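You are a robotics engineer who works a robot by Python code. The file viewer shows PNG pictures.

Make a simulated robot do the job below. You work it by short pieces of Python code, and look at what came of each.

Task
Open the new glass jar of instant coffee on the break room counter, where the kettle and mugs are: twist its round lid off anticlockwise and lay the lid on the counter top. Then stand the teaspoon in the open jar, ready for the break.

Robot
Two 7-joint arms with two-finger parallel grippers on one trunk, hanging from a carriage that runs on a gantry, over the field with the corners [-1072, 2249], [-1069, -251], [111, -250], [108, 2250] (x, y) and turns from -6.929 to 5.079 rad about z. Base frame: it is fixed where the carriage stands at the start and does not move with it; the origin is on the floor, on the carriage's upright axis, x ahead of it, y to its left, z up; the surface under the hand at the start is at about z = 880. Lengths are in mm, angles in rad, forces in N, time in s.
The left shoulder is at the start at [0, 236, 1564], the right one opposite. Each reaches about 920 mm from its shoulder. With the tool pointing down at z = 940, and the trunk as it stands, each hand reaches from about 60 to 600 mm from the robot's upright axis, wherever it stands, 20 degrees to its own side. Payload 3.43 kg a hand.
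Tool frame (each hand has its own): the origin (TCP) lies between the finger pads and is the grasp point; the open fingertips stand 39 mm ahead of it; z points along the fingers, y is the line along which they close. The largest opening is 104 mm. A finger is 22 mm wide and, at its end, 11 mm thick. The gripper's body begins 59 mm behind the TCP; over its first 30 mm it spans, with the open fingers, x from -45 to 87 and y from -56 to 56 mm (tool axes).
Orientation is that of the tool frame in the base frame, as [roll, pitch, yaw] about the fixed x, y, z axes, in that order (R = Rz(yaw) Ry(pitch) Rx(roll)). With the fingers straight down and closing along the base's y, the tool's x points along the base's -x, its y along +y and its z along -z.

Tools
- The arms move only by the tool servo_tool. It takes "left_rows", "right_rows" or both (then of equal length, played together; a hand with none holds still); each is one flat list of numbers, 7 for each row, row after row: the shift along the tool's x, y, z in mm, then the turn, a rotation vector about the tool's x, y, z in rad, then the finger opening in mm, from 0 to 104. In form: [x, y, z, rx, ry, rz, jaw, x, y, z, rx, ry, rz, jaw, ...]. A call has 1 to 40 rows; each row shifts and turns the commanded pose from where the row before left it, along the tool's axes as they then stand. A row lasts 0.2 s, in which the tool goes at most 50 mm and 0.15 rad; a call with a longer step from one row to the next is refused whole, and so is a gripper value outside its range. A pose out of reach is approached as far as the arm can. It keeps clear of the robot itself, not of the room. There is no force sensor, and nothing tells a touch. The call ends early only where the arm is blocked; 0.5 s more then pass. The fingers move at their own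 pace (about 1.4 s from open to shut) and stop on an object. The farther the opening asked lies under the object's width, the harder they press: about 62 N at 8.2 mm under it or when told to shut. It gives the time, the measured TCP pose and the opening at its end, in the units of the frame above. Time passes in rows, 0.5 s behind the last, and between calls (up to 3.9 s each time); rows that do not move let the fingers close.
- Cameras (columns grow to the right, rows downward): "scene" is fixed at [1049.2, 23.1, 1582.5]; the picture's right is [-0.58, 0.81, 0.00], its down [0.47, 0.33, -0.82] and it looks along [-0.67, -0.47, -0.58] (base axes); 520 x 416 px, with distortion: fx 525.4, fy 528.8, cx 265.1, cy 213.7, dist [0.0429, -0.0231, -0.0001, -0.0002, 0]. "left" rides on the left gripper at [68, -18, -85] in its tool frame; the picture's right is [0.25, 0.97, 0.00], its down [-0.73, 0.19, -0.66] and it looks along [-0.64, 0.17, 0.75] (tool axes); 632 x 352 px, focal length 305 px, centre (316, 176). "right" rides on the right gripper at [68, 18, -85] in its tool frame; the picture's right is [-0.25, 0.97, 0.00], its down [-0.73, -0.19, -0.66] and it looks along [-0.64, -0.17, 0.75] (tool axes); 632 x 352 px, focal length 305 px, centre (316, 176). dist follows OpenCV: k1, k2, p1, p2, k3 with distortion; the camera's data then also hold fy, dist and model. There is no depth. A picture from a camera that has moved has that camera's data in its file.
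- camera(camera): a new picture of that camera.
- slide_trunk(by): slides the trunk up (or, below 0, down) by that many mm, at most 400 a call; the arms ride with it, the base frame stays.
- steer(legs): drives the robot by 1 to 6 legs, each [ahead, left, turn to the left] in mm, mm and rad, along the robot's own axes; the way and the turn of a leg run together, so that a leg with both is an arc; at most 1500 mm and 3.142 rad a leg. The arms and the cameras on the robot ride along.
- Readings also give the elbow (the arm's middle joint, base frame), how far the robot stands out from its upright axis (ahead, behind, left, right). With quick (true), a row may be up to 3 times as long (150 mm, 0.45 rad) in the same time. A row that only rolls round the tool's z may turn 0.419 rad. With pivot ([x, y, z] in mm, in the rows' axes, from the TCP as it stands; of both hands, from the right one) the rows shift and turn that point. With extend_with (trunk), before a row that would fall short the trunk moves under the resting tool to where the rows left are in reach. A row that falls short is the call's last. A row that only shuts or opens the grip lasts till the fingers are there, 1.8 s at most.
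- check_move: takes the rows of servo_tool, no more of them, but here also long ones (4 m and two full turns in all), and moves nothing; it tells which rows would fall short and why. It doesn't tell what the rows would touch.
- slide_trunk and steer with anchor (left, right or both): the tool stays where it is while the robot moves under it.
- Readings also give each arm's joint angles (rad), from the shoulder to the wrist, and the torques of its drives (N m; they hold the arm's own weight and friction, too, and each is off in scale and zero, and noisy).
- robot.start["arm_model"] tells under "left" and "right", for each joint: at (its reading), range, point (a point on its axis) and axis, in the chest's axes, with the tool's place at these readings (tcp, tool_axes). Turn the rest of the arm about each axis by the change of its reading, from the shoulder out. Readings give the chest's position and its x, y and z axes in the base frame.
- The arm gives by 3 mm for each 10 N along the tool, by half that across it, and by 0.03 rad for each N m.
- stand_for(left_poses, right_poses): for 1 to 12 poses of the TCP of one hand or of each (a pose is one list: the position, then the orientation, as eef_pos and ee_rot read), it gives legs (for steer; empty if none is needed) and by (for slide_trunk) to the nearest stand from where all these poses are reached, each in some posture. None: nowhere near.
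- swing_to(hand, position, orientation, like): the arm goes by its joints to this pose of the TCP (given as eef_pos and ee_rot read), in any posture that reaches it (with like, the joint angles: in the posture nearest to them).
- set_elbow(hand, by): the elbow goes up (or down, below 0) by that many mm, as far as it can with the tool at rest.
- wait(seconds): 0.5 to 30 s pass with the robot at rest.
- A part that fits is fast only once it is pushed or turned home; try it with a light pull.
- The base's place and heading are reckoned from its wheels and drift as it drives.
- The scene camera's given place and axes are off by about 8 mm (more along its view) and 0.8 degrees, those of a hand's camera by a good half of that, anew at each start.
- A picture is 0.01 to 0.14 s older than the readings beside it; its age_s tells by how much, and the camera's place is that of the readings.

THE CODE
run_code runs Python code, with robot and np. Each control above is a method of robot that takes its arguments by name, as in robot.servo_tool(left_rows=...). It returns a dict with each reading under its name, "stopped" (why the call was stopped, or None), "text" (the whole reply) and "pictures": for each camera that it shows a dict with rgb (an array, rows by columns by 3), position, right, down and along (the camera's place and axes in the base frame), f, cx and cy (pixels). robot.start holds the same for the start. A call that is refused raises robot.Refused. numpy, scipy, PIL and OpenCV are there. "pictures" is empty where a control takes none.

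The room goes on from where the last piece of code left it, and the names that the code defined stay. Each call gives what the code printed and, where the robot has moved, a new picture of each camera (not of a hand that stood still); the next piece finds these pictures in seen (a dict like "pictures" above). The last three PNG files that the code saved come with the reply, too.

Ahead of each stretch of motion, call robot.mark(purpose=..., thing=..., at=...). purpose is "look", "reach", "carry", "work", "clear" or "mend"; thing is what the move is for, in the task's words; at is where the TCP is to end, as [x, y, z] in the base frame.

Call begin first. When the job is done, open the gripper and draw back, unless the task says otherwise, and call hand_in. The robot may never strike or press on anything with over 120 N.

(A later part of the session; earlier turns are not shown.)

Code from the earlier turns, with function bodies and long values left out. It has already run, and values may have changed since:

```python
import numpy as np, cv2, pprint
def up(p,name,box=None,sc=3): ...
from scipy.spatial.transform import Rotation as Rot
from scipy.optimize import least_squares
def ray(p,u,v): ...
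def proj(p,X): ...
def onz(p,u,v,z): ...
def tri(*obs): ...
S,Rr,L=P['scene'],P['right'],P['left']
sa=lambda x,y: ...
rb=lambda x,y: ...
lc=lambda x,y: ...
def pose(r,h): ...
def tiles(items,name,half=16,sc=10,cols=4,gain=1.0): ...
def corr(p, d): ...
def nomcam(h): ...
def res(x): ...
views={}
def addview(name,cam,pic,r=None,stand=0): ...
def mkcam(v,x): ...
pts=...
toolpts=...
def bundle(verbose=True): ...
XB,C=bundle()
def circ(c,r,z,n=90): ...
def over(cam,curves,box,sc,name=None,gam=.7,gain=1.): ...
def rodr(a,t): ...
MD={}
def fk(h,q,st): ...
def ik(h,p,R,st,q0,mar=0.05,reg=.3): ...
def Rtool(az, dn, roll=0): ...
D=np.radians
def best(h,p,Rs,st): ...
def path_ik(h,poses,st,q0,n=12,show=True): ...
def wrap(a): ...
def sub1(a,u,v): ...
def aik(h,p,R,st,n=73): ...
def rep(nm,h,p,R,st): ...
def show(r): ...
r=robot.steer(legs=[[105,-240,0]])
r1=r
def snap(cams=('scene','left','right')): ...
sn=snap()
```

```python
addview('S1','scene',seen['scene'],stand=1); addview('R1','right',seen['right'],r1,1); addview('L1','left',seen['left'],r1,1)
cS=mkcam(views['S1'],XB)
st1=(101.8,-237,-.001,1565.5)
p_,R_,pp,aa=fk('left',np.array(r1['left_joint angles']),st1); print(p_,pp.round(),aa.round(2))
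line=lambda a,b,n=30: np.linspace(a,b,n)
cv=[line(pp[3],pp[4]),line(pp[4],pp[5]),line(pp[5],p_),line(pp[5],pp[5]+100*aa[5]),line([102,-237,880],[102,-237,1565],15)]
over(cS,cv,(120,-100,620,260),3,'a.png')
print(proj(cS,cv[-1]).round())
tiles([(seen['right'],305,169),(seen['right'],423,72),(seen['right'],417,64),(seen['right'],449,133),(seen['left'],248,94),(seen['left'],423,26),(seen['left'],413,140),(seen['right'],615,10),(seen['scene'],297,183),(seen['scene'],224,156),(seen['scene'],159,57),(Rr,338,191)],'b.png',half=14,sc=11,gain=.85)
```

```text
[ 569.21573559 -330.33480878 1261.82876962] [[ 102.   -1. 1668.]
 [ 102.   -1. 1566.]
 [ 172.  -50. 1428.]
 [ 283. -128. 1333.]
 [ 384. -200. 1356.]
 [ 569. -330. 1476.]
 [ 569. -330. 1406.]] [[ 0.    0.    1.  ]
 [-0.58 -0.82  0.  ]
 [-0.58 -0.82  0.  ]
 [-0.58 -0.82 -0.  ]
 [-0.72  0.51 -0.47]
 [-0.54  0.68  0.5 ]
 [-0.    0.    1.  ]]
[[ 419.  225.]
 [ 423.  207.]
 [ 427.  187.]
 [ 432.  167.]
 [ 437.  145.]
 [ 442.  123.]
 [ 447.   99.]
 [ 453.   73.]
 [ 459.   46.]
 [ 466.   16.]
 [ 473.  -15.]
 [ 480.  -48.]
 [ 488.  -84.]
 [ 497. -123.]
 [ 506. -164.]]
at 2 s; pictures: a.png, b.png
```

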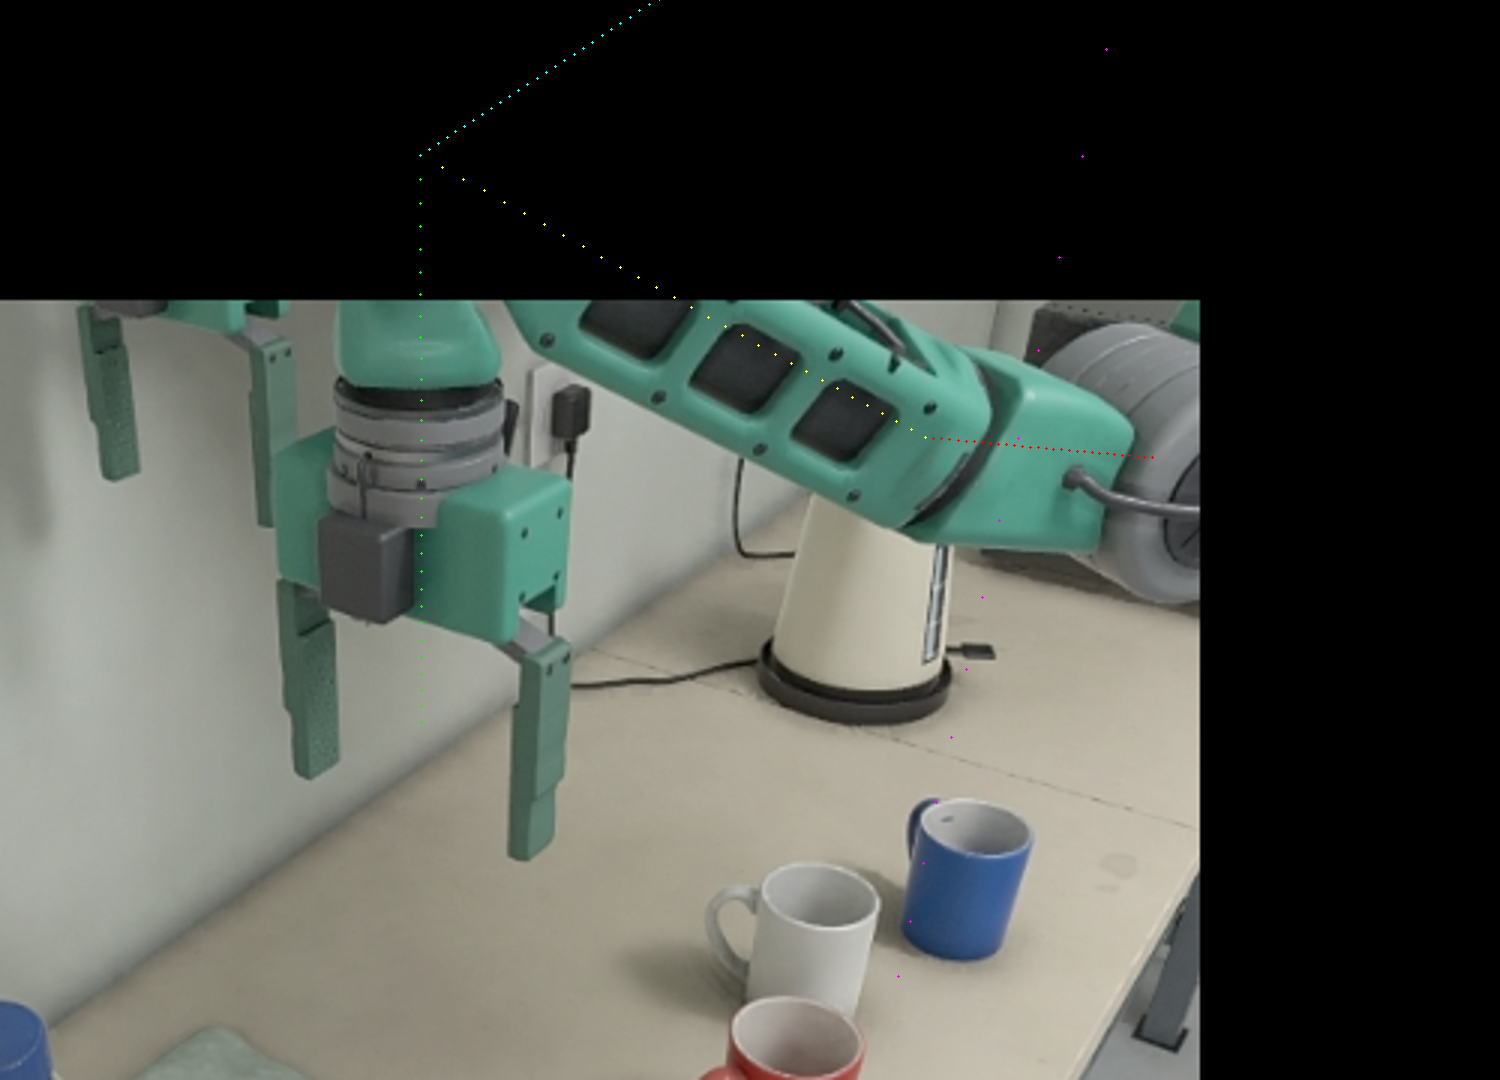

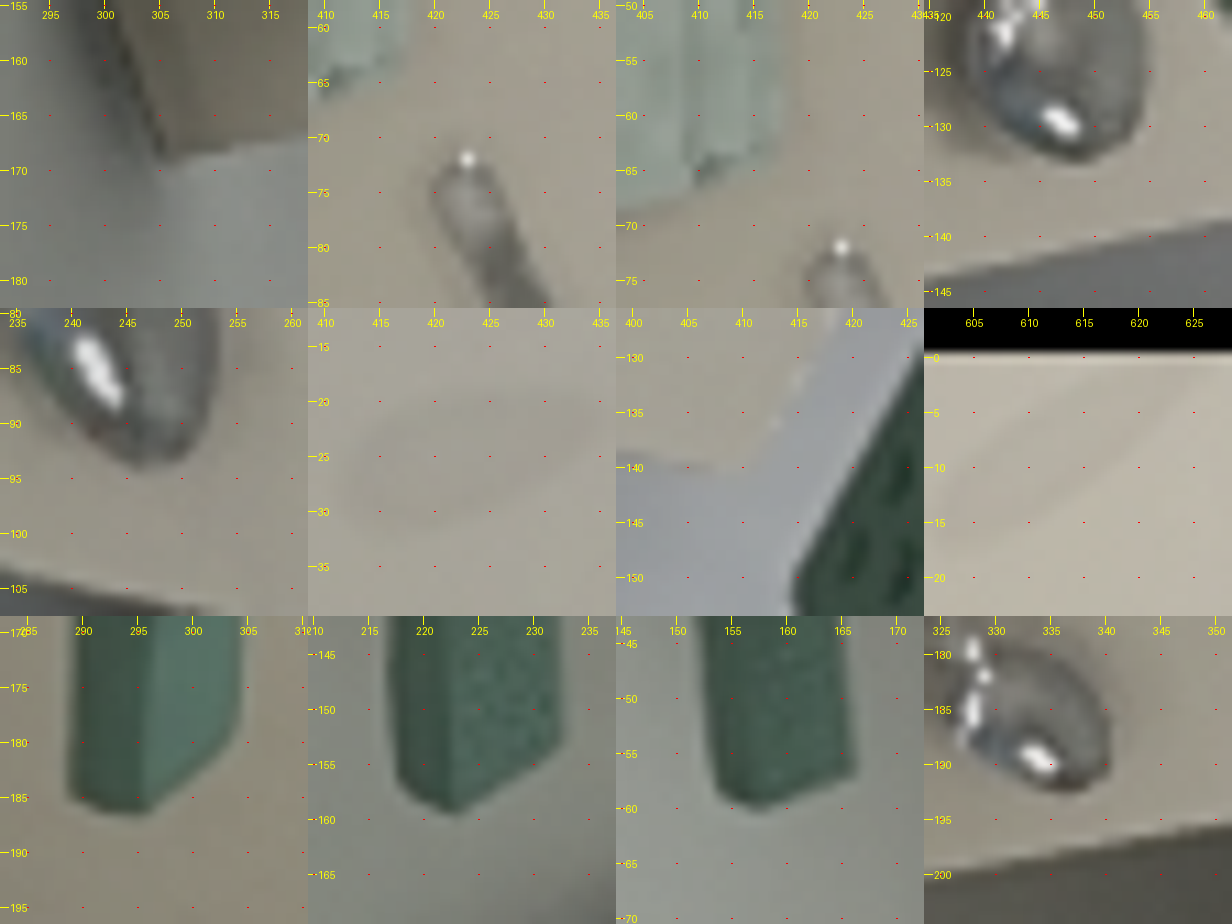

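```python
MOVED=True
pts['st2'][1].extend([('L1',423.3,25,1),('R1',612.5,8.7,1.5)])
pts['c1'][1].append(('R1',305.3,169.3,.8))
pts['c2'][1].append(('L1',411,140.8,.8))
pts['cl1'][1].append(('R1',418,62.7,1))
pts['hend'][1].append(('R1',422,71.5,1))
pts['btip']=(0,[('R1',450.3,133,1),('L1',248.5,94,1),('R0',338.7,192.2,1),('S0',156.8,392,1.5)])
toolpts+=[('S0','L1',[-10.5,53,38.3],288.5,185,1),('S0','L1',[-10.5,-53,38.3],223,159.7,1),('S0','L1',[10.5,-53,38.3],232.7,153.3,1),('S0','R1',[-10.5,-53,38.3],158,60.3,1),('S0','R1',[10.5,-53,38.3],166.5,57,1)]
XB,C=bundle()
from scipy.spatial import ConvexHull
def bluecontour(cam,X,rad):
    a=np.asarray(cam['rgb']).astype(np.float32); uv=proj(cam,X)[0]
    b=(a[...,2]-a[...,0])/(a.sum(2)+30); sc=4
    bb=cv2.resize(a[...,2]-a[...,0],None,fx=sc,fy=sc,interpolation=cv2.INTER_CUBIC)
    lev=np.median((a[...,2]-a[...,0])[int(uv[1])-2:int(uv[1])+3,int(uv[0])-2:int(uv[0])+3])
    m=(bb>lev*.42).astype(np.uint8); n,lab=cv2.connectedComponents(m); m=(lab==lab[int(uv[1]*sc),int(uv[0]*sc)]).astype(np.uint8)
    c=max(cv2.findContours(m,cv2.RETR_EXTERNAL,cv2.CHAIN_APPROX_NONE)[0],key=len)[:,0]
    c=(c+.5)/sc-.5; return c[np.linspace(0,len(c)-1,80).astype(int)]
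def hulldist(cam,X,c):
    e=ConvexHull(proj(cam,X)).equations; return (c@e[:,:2].T+e[:,2]).max(1)
def lidpts(y): return np.vstack([circ(y[:2],y[2]-1.5,y[3]),circ(y[:2],y[2],y[3]-1.5),circ(y[:2],y[2],y[4])])
CT={k:bluecontour(C[k],[660,-550,1046],0) for k in('S0','R0','R1','L1')}
q=least_squares(lambda y:np.concatenate([hulldist(C[k],lidpts(y),CT[k]) for k in CT]),[660,-550,32,1047,1020],loss='soft_l1',f_scale=.5)
print(q.x.round(1),[np.round(np.std(hulldist(C[k],lidpts(q.x),CT[k])),2) for k in CT]); LID=q.x
J=LID[:2]
cv=[lidpts(LID),circ(J,39.5,990),circ(J,34,952),circ(J,40,915),circ(J,40,892)]
over(C['L1'],cv,(20,0,200,100),7,'a.png'); over(C['R1'],cv,(325,80,425,195),8,'b.png')
for z in(960,980,990): print(onz(C['S0'],385.5,246,z).round(),onz(C['S0'],381,285,881).round())
```

```text
st1 [ 538.4 -284.6  880.9] [('S0', [0.3, 0.1]), ('R0', [-0.3, 0.4]), ('L0', [0.2, -0.7])]
st2 [ 582.4 -170.1  880.9] [('S0', [-0.4, 0.3]), ('L0', [-0.3, 0.3]), ('R0', [0.6, -0.4]), ('L1', [-0.4, -0.2]), ('R1', [0.7, -1.2])]
c1 [ 768.2 -693.6  880.9] [('S0', [-0.3, -0.3]), ('R0', [0.4, 0.1]), ('R1', [-0.0, -0.3])]
c2 [768.1 -99.  880.9] [('R0', [-0.0, -0.2]), ('L0', [-0.2, 0.0]), ('L1', [0.2, 0.3])]
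cl1 [ 595.3 -453.4  882.9] [('S0', [0.5, -0.1]), ('R0', [0.1, 0.7]), ('L0', [0.4, -0.8]), ('R1', [-0.6, 1.3])]
cl2 [ 444.1 -461.5  887.6] [('S0', [0.4, 0.2]), ('R0', [-0.3, 0.2])]
cl3 [ 443.6 -598.8  889.9] [('S0', [-0.6, -0.5]), ('R0', [0.3, -0.3])]
hend [ 610.7 -446.3  883.1] [('S0', [0.2, 0.0]), ('R0', [-0.6, 0.4]), ('L0', [0.3, -0.3]), ('R1', [0.1, 0.3])]
lid [ 659.2 -548.6 1045.6] [('S0', [0.0, 0.0]), ('R0', [-0.0, 0.0])]
btip [ 743.  -397.6  889.2] [('R1', [0.5, -0.6]), ('L1', [-0.5, 0.3]), ('R0', [-0.0, -0.1]), ('S0', [-0.5, 0.1])]
tool R0 [ 0.2 -0.2]
tool R0 [0.3 0.2]
tool R0 [0.2 0.3]
tool L0 [-1.  -0.6]
tool L1 [ 0.1 -0.1]
tool L1 [-0.  -0.1]
tool L1 [-0.   0.1]
tool R1 [-0.4  0.2]
tool R1 [-0.2  0.1]
[-0.6367, 2.734, 1.3455, 0.0056, -0.0015, 0.0077, -3.5498, 2.9061, 6.1707, -0.0031, 0.0063, -0.0045, -6.2886, 2.1273, 3.6912, -0.013, 0.0063, -0.0033, 10.684, 53.1354, 38.2805, -31.1167, 10.5809, -2.5506, -0.699, 0.0026, 880.8637]
[ 659.4 -548.8   31.3 1048.  1020.3] [np.float64(0.19), np.float64(0.25), np.float64(0.24), np.float64(0.33)]
[ 305. -233.  960.] [ 322. -222.  881.]
[ 329. -225.  980.] [ 322. -222.  881.]
[ 341. -221.  990.] [ 322. -222.  881.]
at 2 s; pictures: a.png, b.png
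```

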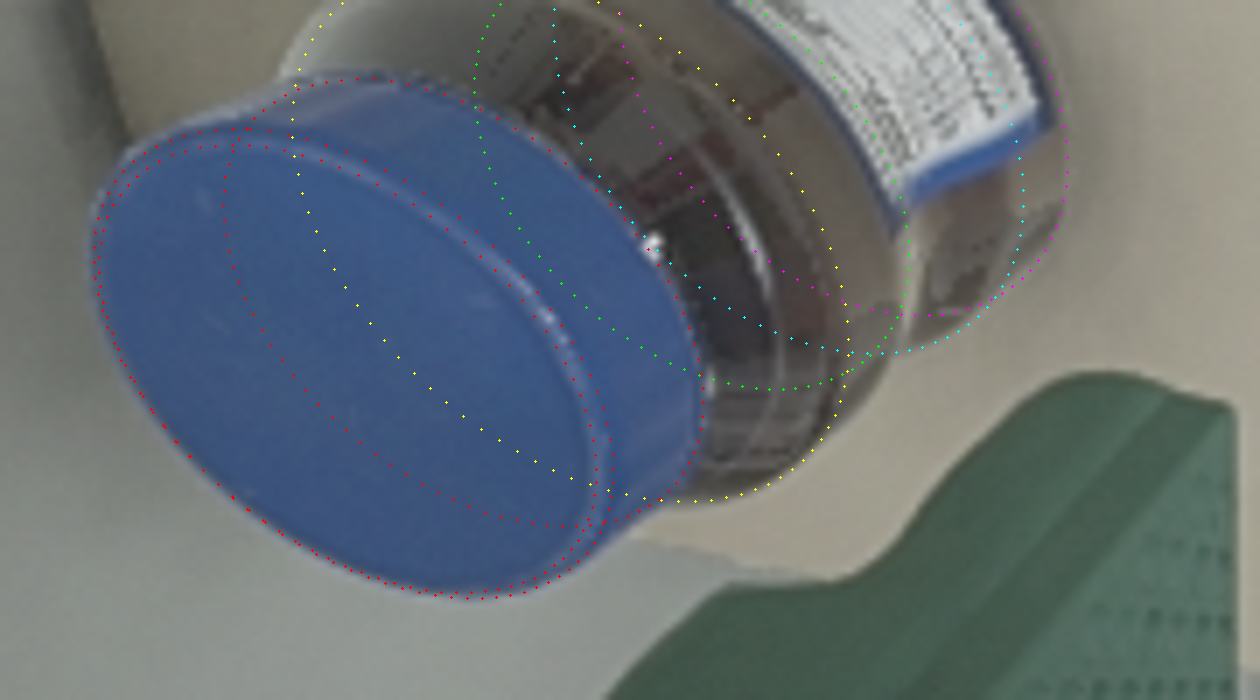

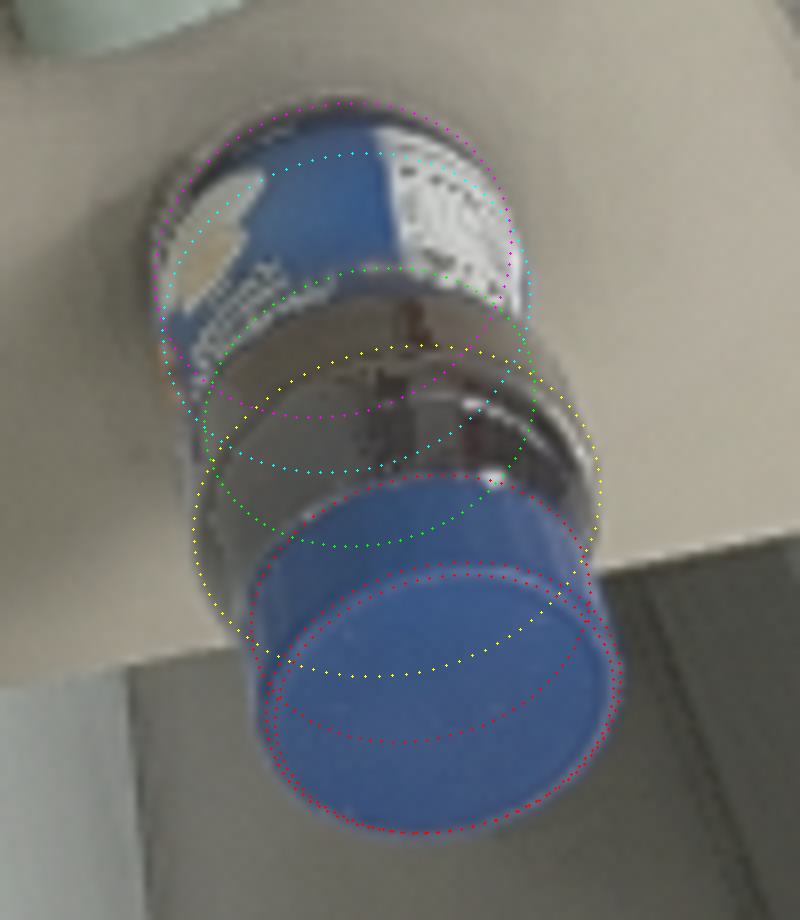

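```python
MUGS=[(322,-226,48,978),(155,-290,48,978),(15,-230,48,978)]
def clear(h,q,st):
    p,R,pp,aa=fk(h,q,st); best=1e9
    segs=[(pp[3]-aa[3]*30,pp[3]+aa[3]*30,58),(pp[3],pp[4],50),(pp[4],pp[5],45),(pp[5],p-R[:,2]*100,45)]
    for a,b,rad in segs:
        for X in np.linspace(a,b,12):
            for mx,my,mr,mz in MUGS:
                best=min(best,np.hypot(max(0,np.hypot(X[0]-mx,X[1]-my)-mr),max(0,X[2]-mz))-rad)
    return best
for z in(1380,1400,1420,1440):
    st=(101.8,-237,0,z); print(z)
    for az,dn in((-35,15),(-28,15),(-60,15),(-35,10)):
        Rh=Rtool(D(az),D(dn)); c=np.r_[J,952.]; t=''
        for nm,p in(('hold',c-Rh[:,2]*28),('pre',c-Rh[:,2]*110+[0,0,25])):
            o_=[x for x in aik('left',p,Rh,st) if x[1][5]>0]
            cl=[clear('left',x[1],st) for x in o_]
            if o_: b=max(o_,key=lambda x:x[0]); t+=f' | {nm} clear {min(cl):.0f}..{max(cl):.0f} best {clear("left",b[1],st):.0f} {b[1].round(2)}'
        print('  ',az,dn,t)
```

```text
1380
   -35 15  | hold clear 22..62 best 27 [-0.85  0.41  0.21  0.76  1.84  0.28  1.22] | pre clear 22..69 best 46 [-0.89 -0.2   0.92  0.78  2.11  0.38  0.89]
   -28 15  | hold clear 30..68 best 36 [-0.9   0.45  0.24  0.67  1.61  0.46  1.39] | pre clear 26..75 best 40 [-0.96 -0.04  0.61  0.99  1.93  0.61  0.96]
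   -60 15  | hold clear 29..70 best 35 [-0.66  0.46  0.17  0.73 -1.88  0.44 -1.57] | pre clear 28..77 best 51 [-0.6  -0.14  0.87  0.77 -2.15  0.55 -1.34]
   -35 10  | hold clear 12..49 best 17 [-0.85  0.43  0.18  0.71  1.23  0.28  1.82] | pre clear 10..45 best 17 [-0.89 -0.07  0.54  1.04  1.9   0.35  1.1 ]
1400
   -35 15  | hold clear 35..69 best 41 [-0.85  0.45  0.2   0.66  1.54  0.26  1.53] | pre clear 35..71 best 48 [-0.89 -0.13  0.76  0.86  2.08  0.37  0.92]
   -28 15  | hold clear 44..77 best 47 [-0.9   0.53  0.11  0.65  1.48  0.45  1.55] | pre clear 38..80 best 47 [-0.96 -0.    0.55  0.97  1.87  0.59  1.05]
   -60 15  | hold clear 43..79 best 48 [-0.66  0.51  0.14  0.64 -1.69  0.43 -1.77] | pre clear 36..82 best 55 [-0.6  -0.09  0.76  0.8  -2.1   0.54 -1.4 ]
   -35 10  | hold clear 27..58 best 30 [-0.85  0.5   0.12  0.63  0.96  0.31  2.08] | pre clear 15..49 best 24 [-0.89 -0.06  0.55  0.97  1.72  0.33  1.29]
1420
   -35 15  | hold clear 48..79 best 53 [-0.85  0.52  0.13  0.59  1.23  0.27  1.85] | pre clear 41..75 best 51 [-0.89 -0.07  0.63  0.9   2.    0.36  1.01]
   -28 15  | hold clear 60..114 best 63 [-0.9   0.61  0.06  0.54  1.26  0.46  1.77] | pre clear 45..84 best 53 [-0.96  0.04  0.47  0.96  1.8   0.57  1.14]
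   -60 15  | hold clear 59..88 best 64 [-0.66  0.59  0.1   0.52 -1.47  0.44 -2.01] | pre clear 46..86 best 59 [-0.6  -0.03  0.63  0.84 -2.04  0.53 -1.46]
   -35 10  | hold clear 42..69 best 44 [-0.85  0.6   0.04  0.53  0.72  0.38  2.3 ] | pre clear 22..51 best 29 [-0.89 -0.01  0.47  0.95  1.57  0.32  1.46]
1440
   -35 15  | hold clear 65..106 best 67 [-0.85  0.64 -0.    0.51  0.91  0.32  2.15] | pre clear 48..77 best 55 [-0.89  0.    0.48  0.95  1.92  0.34  1.1 ]
   -28 15  | hold clear 82..102 best 85 [-0.9   0.78 -0.06  0.36  0.97  0.51  2.06] | pre clear 53..87 best 61 [-0.96  0.06  0.47  0.89  1.7   0.55  1.26]
   -60 15  | hold clear 81..106 best 84 [-0.66  0.74 -0.04  0.38 -1.22  0.48 -2.31] | pre clear 55..89 best 61 [-0.6   0.08  0.4   0.95 -2.01  0.52 -1.49]
   -35 10  | hold clear 71..71 best 71 [-0.85  0.87 -0.18  0.31  0.41  0.54  2.55] | pre clear 29..54 best 34 [-0.89  0.02  0.45  0.88  1.36  0.32  1.67]
at 2 s; pictures: none, as the robot has not moved
```

```python
robot.mark(purpose='reach',thing='jar of instant coffee',at=[636,-535,959])
r=robot.slide_trunk(by=-155); show(r)
def rows_from(p,R,traj):
    out=[]
    for p1,R1,j in traj:
        out+=list(R.T@(p1-p))+list(Rot.from_matrix(R.T@R1).as_rotvec())+[j]; p,R=p1,R1
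    return [float(x) for x in out]
def stand(r): return (r['chest position'][0],r['chest position'][1],r['robot x, y, heading'][2],r['chest position'][2])
def smooth(n,a=.2):
    t=(np.arange(n)+.5)/n; v=np.minimum(1,np.minimum(t,1-t)/a+.15); return np.cumsum(v)/v.sum()
def slerp(R0,R1,t): return R0@Rot.from_rotvec(t*Rot.from_matrix(R0.T@R1).as_rotvec()).as_matrix()
def maxstep(rows):
    a=np.reshape(rows,(-1,7)); return np.linalg.norm(a[:,:3],axis=1).max().round(1),np.linalg.norm(a[:,3:6],axis=1).max().round(3)
def handpts(p,R,j=104):
    T=[[x,sy*(j/2+y),z] for x in(-11,11) for sy in(-1,1) for y in(0,14) for z in(39,15,-10,-35,-60)]
    T+=[[x,y,z] for x in(-45,0,45) for y in(-58,0,58) for z in(-59,-90,-130)]+[[87,y,z] for y in(-40,0,40) for z in(-59,-90,-120)]
    return p+np.array(T)@R.T
st=stand(r); pL,RL=pose(r,'left'); pR,RR=pose(r,'right')
Rh=Rtool(D(-31),D(15)); cH=np.r_[J,952.]; pre=cH-Rh[:,2]*105+[0,0,20]
q0=np.array(r['left_joint angles']); qpre=max([x for x in aik('left',pre,Rh,st) if x[1][5]>0],key=lambda x:x[0])[1]; print(qpre.round(2))
N=23; trL=[]
e0=pL-fk('left',q0,st)[0]
for t in smooth(N):
    qq=q0+(qpre-q0)*t; p,R,_,_=fk('left',qq,st); trL.append((p+e0*(1-t),R,104))
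Rt=Rtool(np.pi,np.pi/2,0.85); ov=np.r_[J,1120.]
tt=np.r_[smooth(13),np.ones(N-13)]
trR=[(pR+(ov-pR)*t,slerp(RR,Rt,t),104-14*t) for t in tt]
from scipy.spatial.distance import cdist
for a,b in zip(trL,trR):
    A=handpts(*a);B=handpts(*b); print(a[0].round(),a[1][:,2].round(2),'minz',A[:,2].min().round(),'hands',cdist(A,B).min().round(),'jar',np.hypot(np.maximum(0,np.linalg.norm(A[:,:2]-J,axis=1)-40),np.maximum(0,A[:,2]-1048)).min().round())
rl=rows_from(pL,RL,trL); rr=rows_from(pR,RR,trR); print(maxstep(rl),maxstep(rr))
print(robot.check_move(left_rows=rl,right_rows=rr)['text'])
```

```text
stopped None
clock 4.5
left_eef_pos [569.6, -332.0, 1105.3]
left_ee_rot [3.141, 0.0, 3.138]
left_gripper_width 104.0
left_joint angles [-0.613, 0.569, 0.136, 1.351, 1.862, 2.843, 2.477]
left_joint torques [-0.76, 15.56, 20.78, 14.22, -0.03, -0.08, -0.12]
right_eef_pos [431.2, -583.4, 1143.0]
right_ee_rot [3.141, 0.0, 3.141]
right_gripper_width 103.9
right_joint angles [0.319, -0.965, 1.627, 1.398, 1.848, 2.859, 1.527]
right_joint torques [1.01, 5.42, 13.77, 9.58, 0.21, -0.2, -0.08]
robot x, y, heading [100.1, -236.6, -0.006]
chest position [102.5, -237.3, 1412.3]
[-0.92  0.    0.52  0.95  1.88  0.48  1.09]
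[ 571. -329. 1102.] [ 0.02  0.02 -1.  ] minz 1061.0 hands 142.0 jar 134.0
[ 575. -325. 1095.] [ 0.04  0.06 -1.  ] minz 1052.0 hands 141.0 jar 138.0
[ 580. -319. 1087.] [ 0.09  0.11 -0.99] minz 1040.0 hands 137.0 jar 145.0
[ 587. -312. 1078.] [ 0.15  0.17 -0.97] minz 1025.0 hands 131.0 jar 150.0
[ 596. -306. 1069.] [ 0.22  0.22 -0.95] minz 1011.0 hands 114.0 jar 146.0
[ 605. -303. 1062.] [ 0.3   0.26 -0.92] minz 999.0 hands 100.0 jar 143.0
[ 614. -301. 1056.] [ 0.37  0.3  -0.88] minz 990.0 hands 98.0 jar 143.0
[ 622. -302. 1051.] [ 0.45  0.31 -0.84] minz 982.0 hands 100.0 jar 145.0
[ 630. -306. 1048.] [ 0.53  0.32 -0.79] minz 976.0 hands 101.0 jar 148.0
[ 638. -312. 1045.] [ 0.6   0.31 -0.74] minz 971.0 hands 90.0 jar 146.0
[ 643. -320. 1042.] [ 0.67  0.29 -0.69] minz 968.0 hands 62.0 jar 138.0
[ 648. -331. 1040.] [ 0.73  0.25 -0.63] minz 966.0 hands 60.0 jar 119.0
[ 650. -344. 1037.] [ 0.79  0.2  -0.58] minz 965.0 hands 72.0 jar 101.0
[ 651. -359. 1035.] [ 0.84  0.14 -0.53] minz 966.0 hands 83.0 jar 84.0
[ 649. -375. 1032.] [ 0.87  0.07 -0.48] minz 967.0 hands 78.0 jar 72.0
[ 645. -393. 1029.] [ 0.9  -0.01 -0.43] minz 969.0 hands 63.0 jar 56.0
[ 638. -412. 1025.] [ 0.92 -0.09 -0.39] minz 971.0 hands 47.0 jar 31.0
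[ 628. -432. 1021.] [ 0.92 -0.18 -0.35] minz 974.0 hands 48.0 jar 5.0
[ 615. -452. 1015.] [ 0.91 -0.28 -0.32] minz 976.0 hands 63.0 jar 0.0
[ 600. -470. 1010.] [ 0.88 -0.36 -0.29] minz 975.0 hands 67.0 jar 2.0
[ 587. -483. 1005.] [ 0.86 -0.43 -0.27] minz 973.0 hands 75.0 jar 17.0
[ 578. -492. 1001.] [ 0.84 -0.47 -0.26] minz 972.0 hands 83.0 jar 32.0
[ 572. -497.  999.] [ 0.83 -0.5  -0.26] minz 971.0 hands 88.0 jar 40.0
(np.float64(24.3), np.float64(0.185)) (np.float64(20.8), np.float64(0.076))
every row is in reach
at 4 s; pictures: scene, right, left
```

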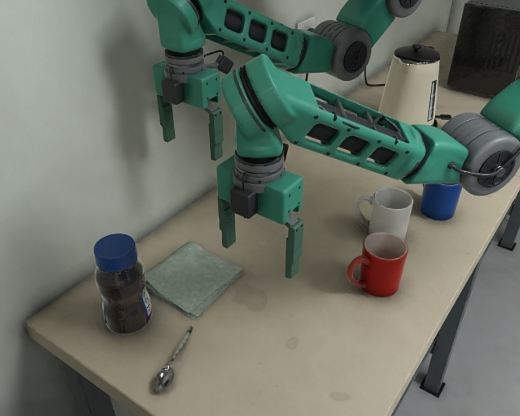

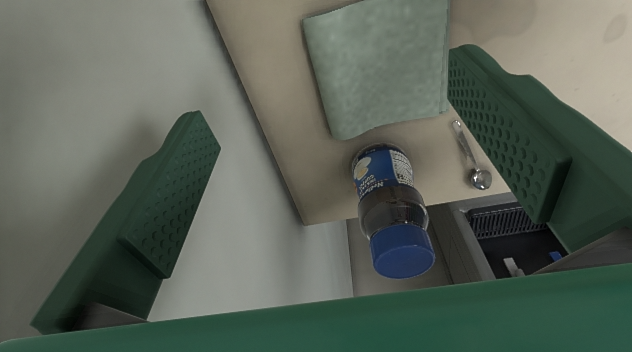

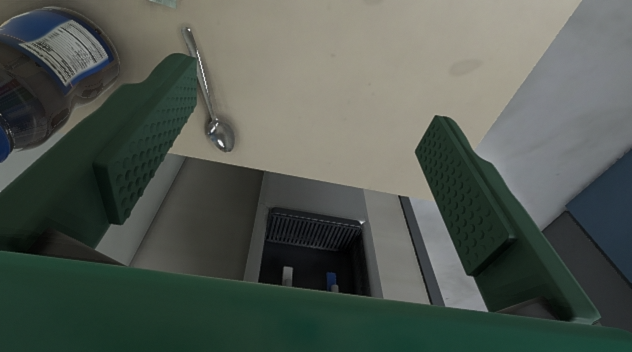

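```python
r2=r
addview('S2','scene',seen['scene'],stand=1); addview('R2','right',seen['right'],r2,1); addview('L2','left',seen['left'],r2,1)
def armpts(h,q,st):
    p,R,pp,aa=fk(h,q,st); sg=1 if aa[5][2]>0 or h=='left' else -1
    a6=aa[5]*np.sign(aa[5]@(pp[3]-pp[5]))
    k=pp[5]+a6*70
    return np.vstack([line(pp[2],pp[3],6),line(pp[3],pp[4],5),line(pp[4],k,10),line(k,pp[5],3),line(pp[5],p-R[:,2]*100,5)])
def jard(A): return np.hypot(np.maximum(0,np.linalg.norm(A[:,:2]-J,axis=1)-40),np.maximum(0,A[:,2]-1048)).min()
def sim(trL,trR,qL,qR,st,every=1):
    for i,(a,b) in enumerate(zip(trL,trR)):
        qL,eL=ik('left',a[0],a[1],st,qL,mar=.02,reg=1.); qR,eR=ik('right',b[0],b[1],st,qR,mar=.02,reg=1.)
        A=handpts(*a);B=handpts(*b);AA=armpts('left',qL,st);BB=armpts('right',qR,st)
        if i%every==0 or i==len(trL)-1: print(i,a[0].round(),'minz %.0f hh %.0f arm %.0f jar %.0f mug %.0f e %.1f %.1f'%(A[:,2].min(),cdist(A,B).min(),min(cdist(AA,BB).min()-100,cdist(A,BB).min()-50,cdist(AA,B).min()-50),jard(A),clear('left',qL,st),eL,eR),qL.round(2))
    return qL,qR
N=28; trL=[]
for t in smooth(N,.12):
    qq=q0+(qpre-q0)*t; p,R,_,_=fk('left',qq,st); p=p+e0*(1-t)
    w=np.sin(np.pi*t**1.7)
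    trL.append((p+w*np.array([-50,12,5]),R,104))
tt=np.r_[smooth(14),np.ones(N-14)]
trR=[(pR+(ov-pR)*t,slerp(RR,Rt,t),104-14*t) for t in tt]
qa,qb=sim(trL,trR,q0,np.array(r2['right_joint angles']),st); print(qb.round(2))
rl=rows_from(pL,RL,trL); rr=rows_from(pR,RR,trR); print(maxstep(rl),maxstep(rr))
print(robot.check_move(left_rows=rl,right_rows=rr)['text'])
```

```text
0 [ 571. -330. 1102.] minz 1062 hh 142 arm 161 jar 134 mug 145 e 0.0 0.0 [-0.62  0.57  0.13  1.35  1.86  2.82  2.46]
1 [ 574. -325. 1096.] minz 1053 hh 142 arm 152 jar 138 mug 143 e 0.0 0.0 [-0.62  0.56  0.13  1.35  1.85  2.77  2.42]
2 [ 578. -319. 1088.] minz 1041 hh 138 arm 142 jar 146 mug 140 e 0.0 0.0 [-0.63  0.54  0.12  1.36  1.85  2.7   2.36]
3 [ 582. -312. 1080.] minz 1028 hh 132 arm 132 jar 154 mug 137 e 0.0 0.0 [-0.65  0.53  0.11  1.36  1.84  2.62  2.3 ]
4 [ 586. -307. 1073.] minz 1017 hh 119 arm 118 jar 151 mug 134 e 0.0 0.0 [-0.66  0.51  0.11  1.37  1.83  2.53  2.24]
5 [ 590. -303. 1067.] minz 1008 hh 106 arm 99 jar 150 mug 132 e 0.0 0.0 [-0.68  0.49  0.1   1.38  1.82  2.45  2.17]
6 [ 593. -299. 1062.] minz 999 hh 98 arm 88 jar 151 mug 129 e 0.0 0.0 [-0.69  0.46  0.1   1.4   1.82  2.37  2.11]
7 [ 597. -297. 1058.] minz 993 hh 97 arm 77 jar 154 mug 124 e 0.0 0.0 [-0.71  0.44  0.09  1.41  1.82  2.29  2.05]
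8 [ 599. -297. 1055.] minz 987 hh 93 arm 70 jar 158 mug 118 e 0.0 0.0 [-0.72  0.42  0.09  1.42  1.81  2.2   1.99]
9 [ 601. -298. 1052.] minz 982 hh 100 arm 74 jar 163 mug 112 e 0.0 0.0 [-0.74  0.39  0.08  1.44  1.81  2.12  1.93]
10 [ 603. -300. 1050.] minz 977 hh 98 arm 74 jar 168 mug 106 e 0.0 0.0 [-0.76  0.37  0.08  1.45  1.81  2.04  1.87]
11 [ 604. -303. 1048.] minz 974 hh 86 arm 62 jar 164 mug 100 e 0.0 0.0 [-0.77  0.34  0.07  1.47  1.81  1.95  1.81]
12 [ 605. -309. 1046.] minz 972 hh 87 arm 55 jar 158 mug 94 e 0.0 0.0 [-0.79  0.32  0.07  1.48  1.81  1.87  1.76]
13 [ 605. -315. 1045.] minz 971 hh 94 arm 52 jar 147 mug 88 e 0.0 0.0 [-0.81  0.29  0.06  1.49  1.81  1.78  1.7 ]
14 [ 604. -323. 1044.] minz 970 hh 96 arm 52 jar 136 mug 83 e 0.0 0.0 [-0.83  0.27  0.05  1.5   1.82  1.69  1.64]
15 [ 603. -333. 1042.] minz 970 hh 103 arm 52 jar 126 mug 78 e 0.0 0.0 [-0.84  0.25  0.05  1.51  1.82  1.6   1.58]
16 [ 602. -344. 1040.] minz 971 hh 102 arm 53 jar 119 mug 74 e 0.0 0.0 [-0.86  0.24  0.04  1.52  1.83  1.51  1.53]
17 [ 600. -356. 1039.] minz 972 hh 101 arm 56 jar 105 mug 71 e 0.0 0.0 [-0.87  0.22  0.03  1.52  1.84  1.42  1.47]
18 [ 598. -370. 1036.] minz 973 hh 95 arm 58 jar 85 mug 68 e 0.0 0.0 [-0.89  0.21  0.03  1.51  1.85  1.33  1.42]
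19 [ 596. -384. 1033.] minz 974 hh 86 arm 61 jar 65 mug 65 e 0.0 0.0 [-0.9   0.2   0.02  1.5   1.86  1.23  1.36]
20 [ 594. -399. 1030.] minz 976 hh 76 arm 65 jar 47 mug 63 e 0.0 0.0 [-0.91  0.2   0.01  1.49  1.87  1.13  1.3 ]
21 [ 591. -416. 1026.] minz 977 hh 72 arm 70 jar 32 mug 60 e 0.0 0.0 [-0.91  0.2   0.    1.47  1.89  1.03  1.24]
22 [ 588. -432. 1022.] minz 978 hh 78 arm 76 jar 22 mug 55 e 0.0 0.0 [-0.92  0.2  -0.01  1.45  1.91  0.93  1.19]
23 [ 585. -449. 1017.] minz 979 hh 71 arm 80 jar 17 mug 51 e 0.0 0.0 [-0.92  0.21 -0.02  1.42  1.93  0.82  1.13]
24 [ 581. -466. 1011.] minz 977 hh 70 arm 75 jar 21 mug 47 e 0.0 0.0 [-0.92  0.22 -0.03  1.39  1.95  0.71  1.06]
25 [ 577. -482. 1005.] minz 974 hh 77 arm 72 jar 28 mug 42 e 0.0 0.0 [-0.92  0.24 -0.04  1.36  1.97  0.61  1.  ]
26 [ 574. -492. 1001.] minz 972 hh 84 arm 73 jar 36 mug 38 e 0.0 0.0 [-0.92  0.25 -0.04  1.34  1.99  0.55  0.96]
27 [ 572. -497.  999.] minz 971 hh 88 arm 73 jar 40 mug 37 e 0.0 0.0 [-0.92  0.25 -0.04  1.33  2.    0.51  0.94]
[0.13 0.31 0.73 0.98 1.99 2.7  2.71]
(np.float64(18.5), np.float64(0.142)) (np.float64(19.3), np.float64(0.071))
every row is in reach
at 4 s; pictures: scene
```

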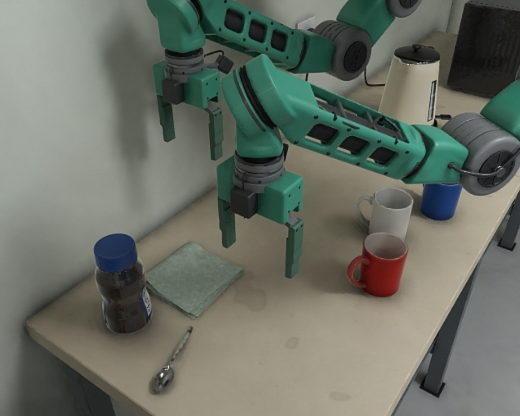

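```python
trL=[]
for t in smooth(N,.12):
    qq=q0+(qpre-q0)*t; p,R,_,_=fk('left',qq,st); p=p+e0*(1-t)
    w=np.sin(np.pi*t**2.4)
    trL.append((p+w*np.array([-56,18,6]),R,104))
print([round(jard(handpts(*a))) for a in trL])
rl=rows_from(pL,RL,trL); print(maxstep(rl))
ck=robot.check_move(left_rows=rl,right_rows=rr)['text']; print(ck)
assert 'every row is in reach' in ck and min(jard(handpts(*a)) for a in trL)>27
robot.mark(purpose='reach',thing='jar of instant coffee and its lid',at=pre.round().tolist())
r3=robot.servo_tool(left_rows=rl,right_rows=rr); show(r3); print(pre,ov,Rot.from_matrix(Rh).as_euler('xyz'),Rot.from_matrix(Rt).as_euler('xyz'))
```

```text
[133, 138, 145, 152, 148, 146, 146, 148, 151, 156, 162, 159, 156, 144, 134, 126, 120, 110, 91, 73, 57, 45, 36, 30, 31, 33, 37, 40]
(np.float64(19.8), np.float64(0.142))
every row is in reach
stopped None
clock 10.6
left_eef_pos [572.8, -494.8, 998.9]
left_ee_rot [3.133, -1.311, -0.534]
left_gripper_width 104.0
left_joint angles [-0.922, 0.237, -0.017, 1.312, 1.993, 0.506, 0.951]
left_joint torques [-0.68, 11.83, 19.7, 16.69, -0.43, -0.58, -0.18]
right_eef_pos [657.7, -547.5, 1121.7]
right_ee_rot [-3.14, 0.003, 2.291]
right_gripper_width 90.9
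right_joint angles [0.131, 0.215, 0.972, 0.775, 2.103, 2.564, 2.822]
right_joint torques [1.1, 17.53, 15.85, 9.21, 0.12, -0.08, -0.09]
robot x, y, heading [100.1, -236.6, -0.006]
chest position [102.6, -237.3, 1412.5]
[ 572.43139081 -496.58039281  999.17599974] [ 659.3671943  -548.81669351 1120.        ] [ 3.14159265 -1.30899694 -0.54105207] [3.14159265 0.         2.29159265]
at 11 s; pictures: scene, right, left
```

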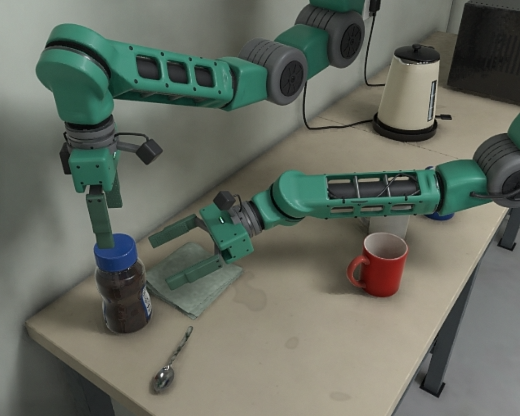

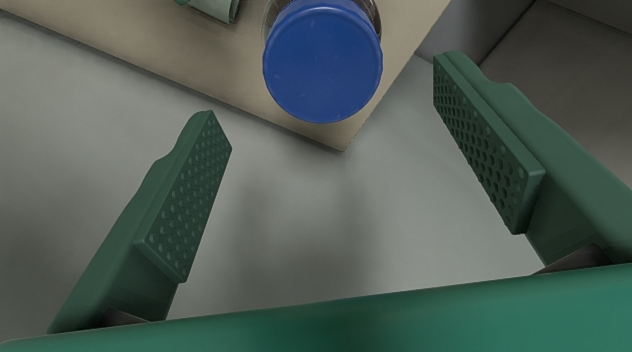

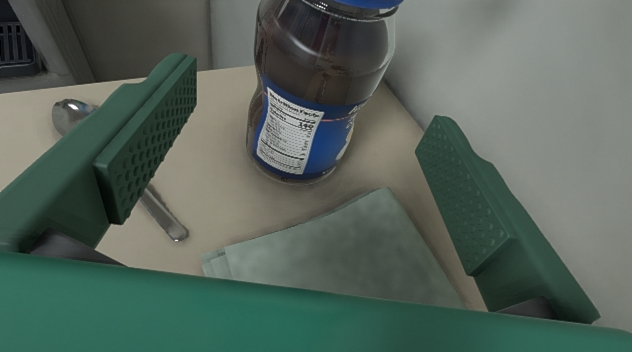

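```python
addview('S3','scene',seen['scene'],stand=1); addview('R3','right',seen['right'],r3,1); addview('L3','left',seen['left'],r3,1)
C={k:mkcam(v,XB) for k,v in views.items()}
def hcam(h): i=0 if h=='left' else 1; return corr(nomcam(h),XB[6*i:6*i+6])
def ony(h,u,v,y):
    o_,d=ray(hcam(h),u,v); return (o_+d*(y-o_[1])/d[1]).round(1)
cv=[lidpts(LID),circ(J,39.5,990),circ(J,39.5,975),circ(J,34,948),circ(J,40,915),circ(J,40,892)]
over(C['L3'],cv,(220,0,420,200),6,'a.png'); over(C['R3'],cv[:1],(240,0,400,160),6,'b.png')
tiles([(seen['right'],433,57),(seen['right'],433,103),(seen['right'],211,110),(seen['right'],232,148),(seen['right'],344,151),(seen['left'],181,240),(seen['left'],53,108),(seen['left'],201,263),(seen['left'],381,77),(seen['left'],187,26),(C['L2'],187,26),(C['L2'],229,151),(C['R2'],457,120),(C['R2'],485,188),(C['R2'],304,225),(C['L2'],465,67)],'c.png',half=14,sc=11,gain=.85)
```

```text
at 11 s; pictures: a.png, b.png, c.png
```

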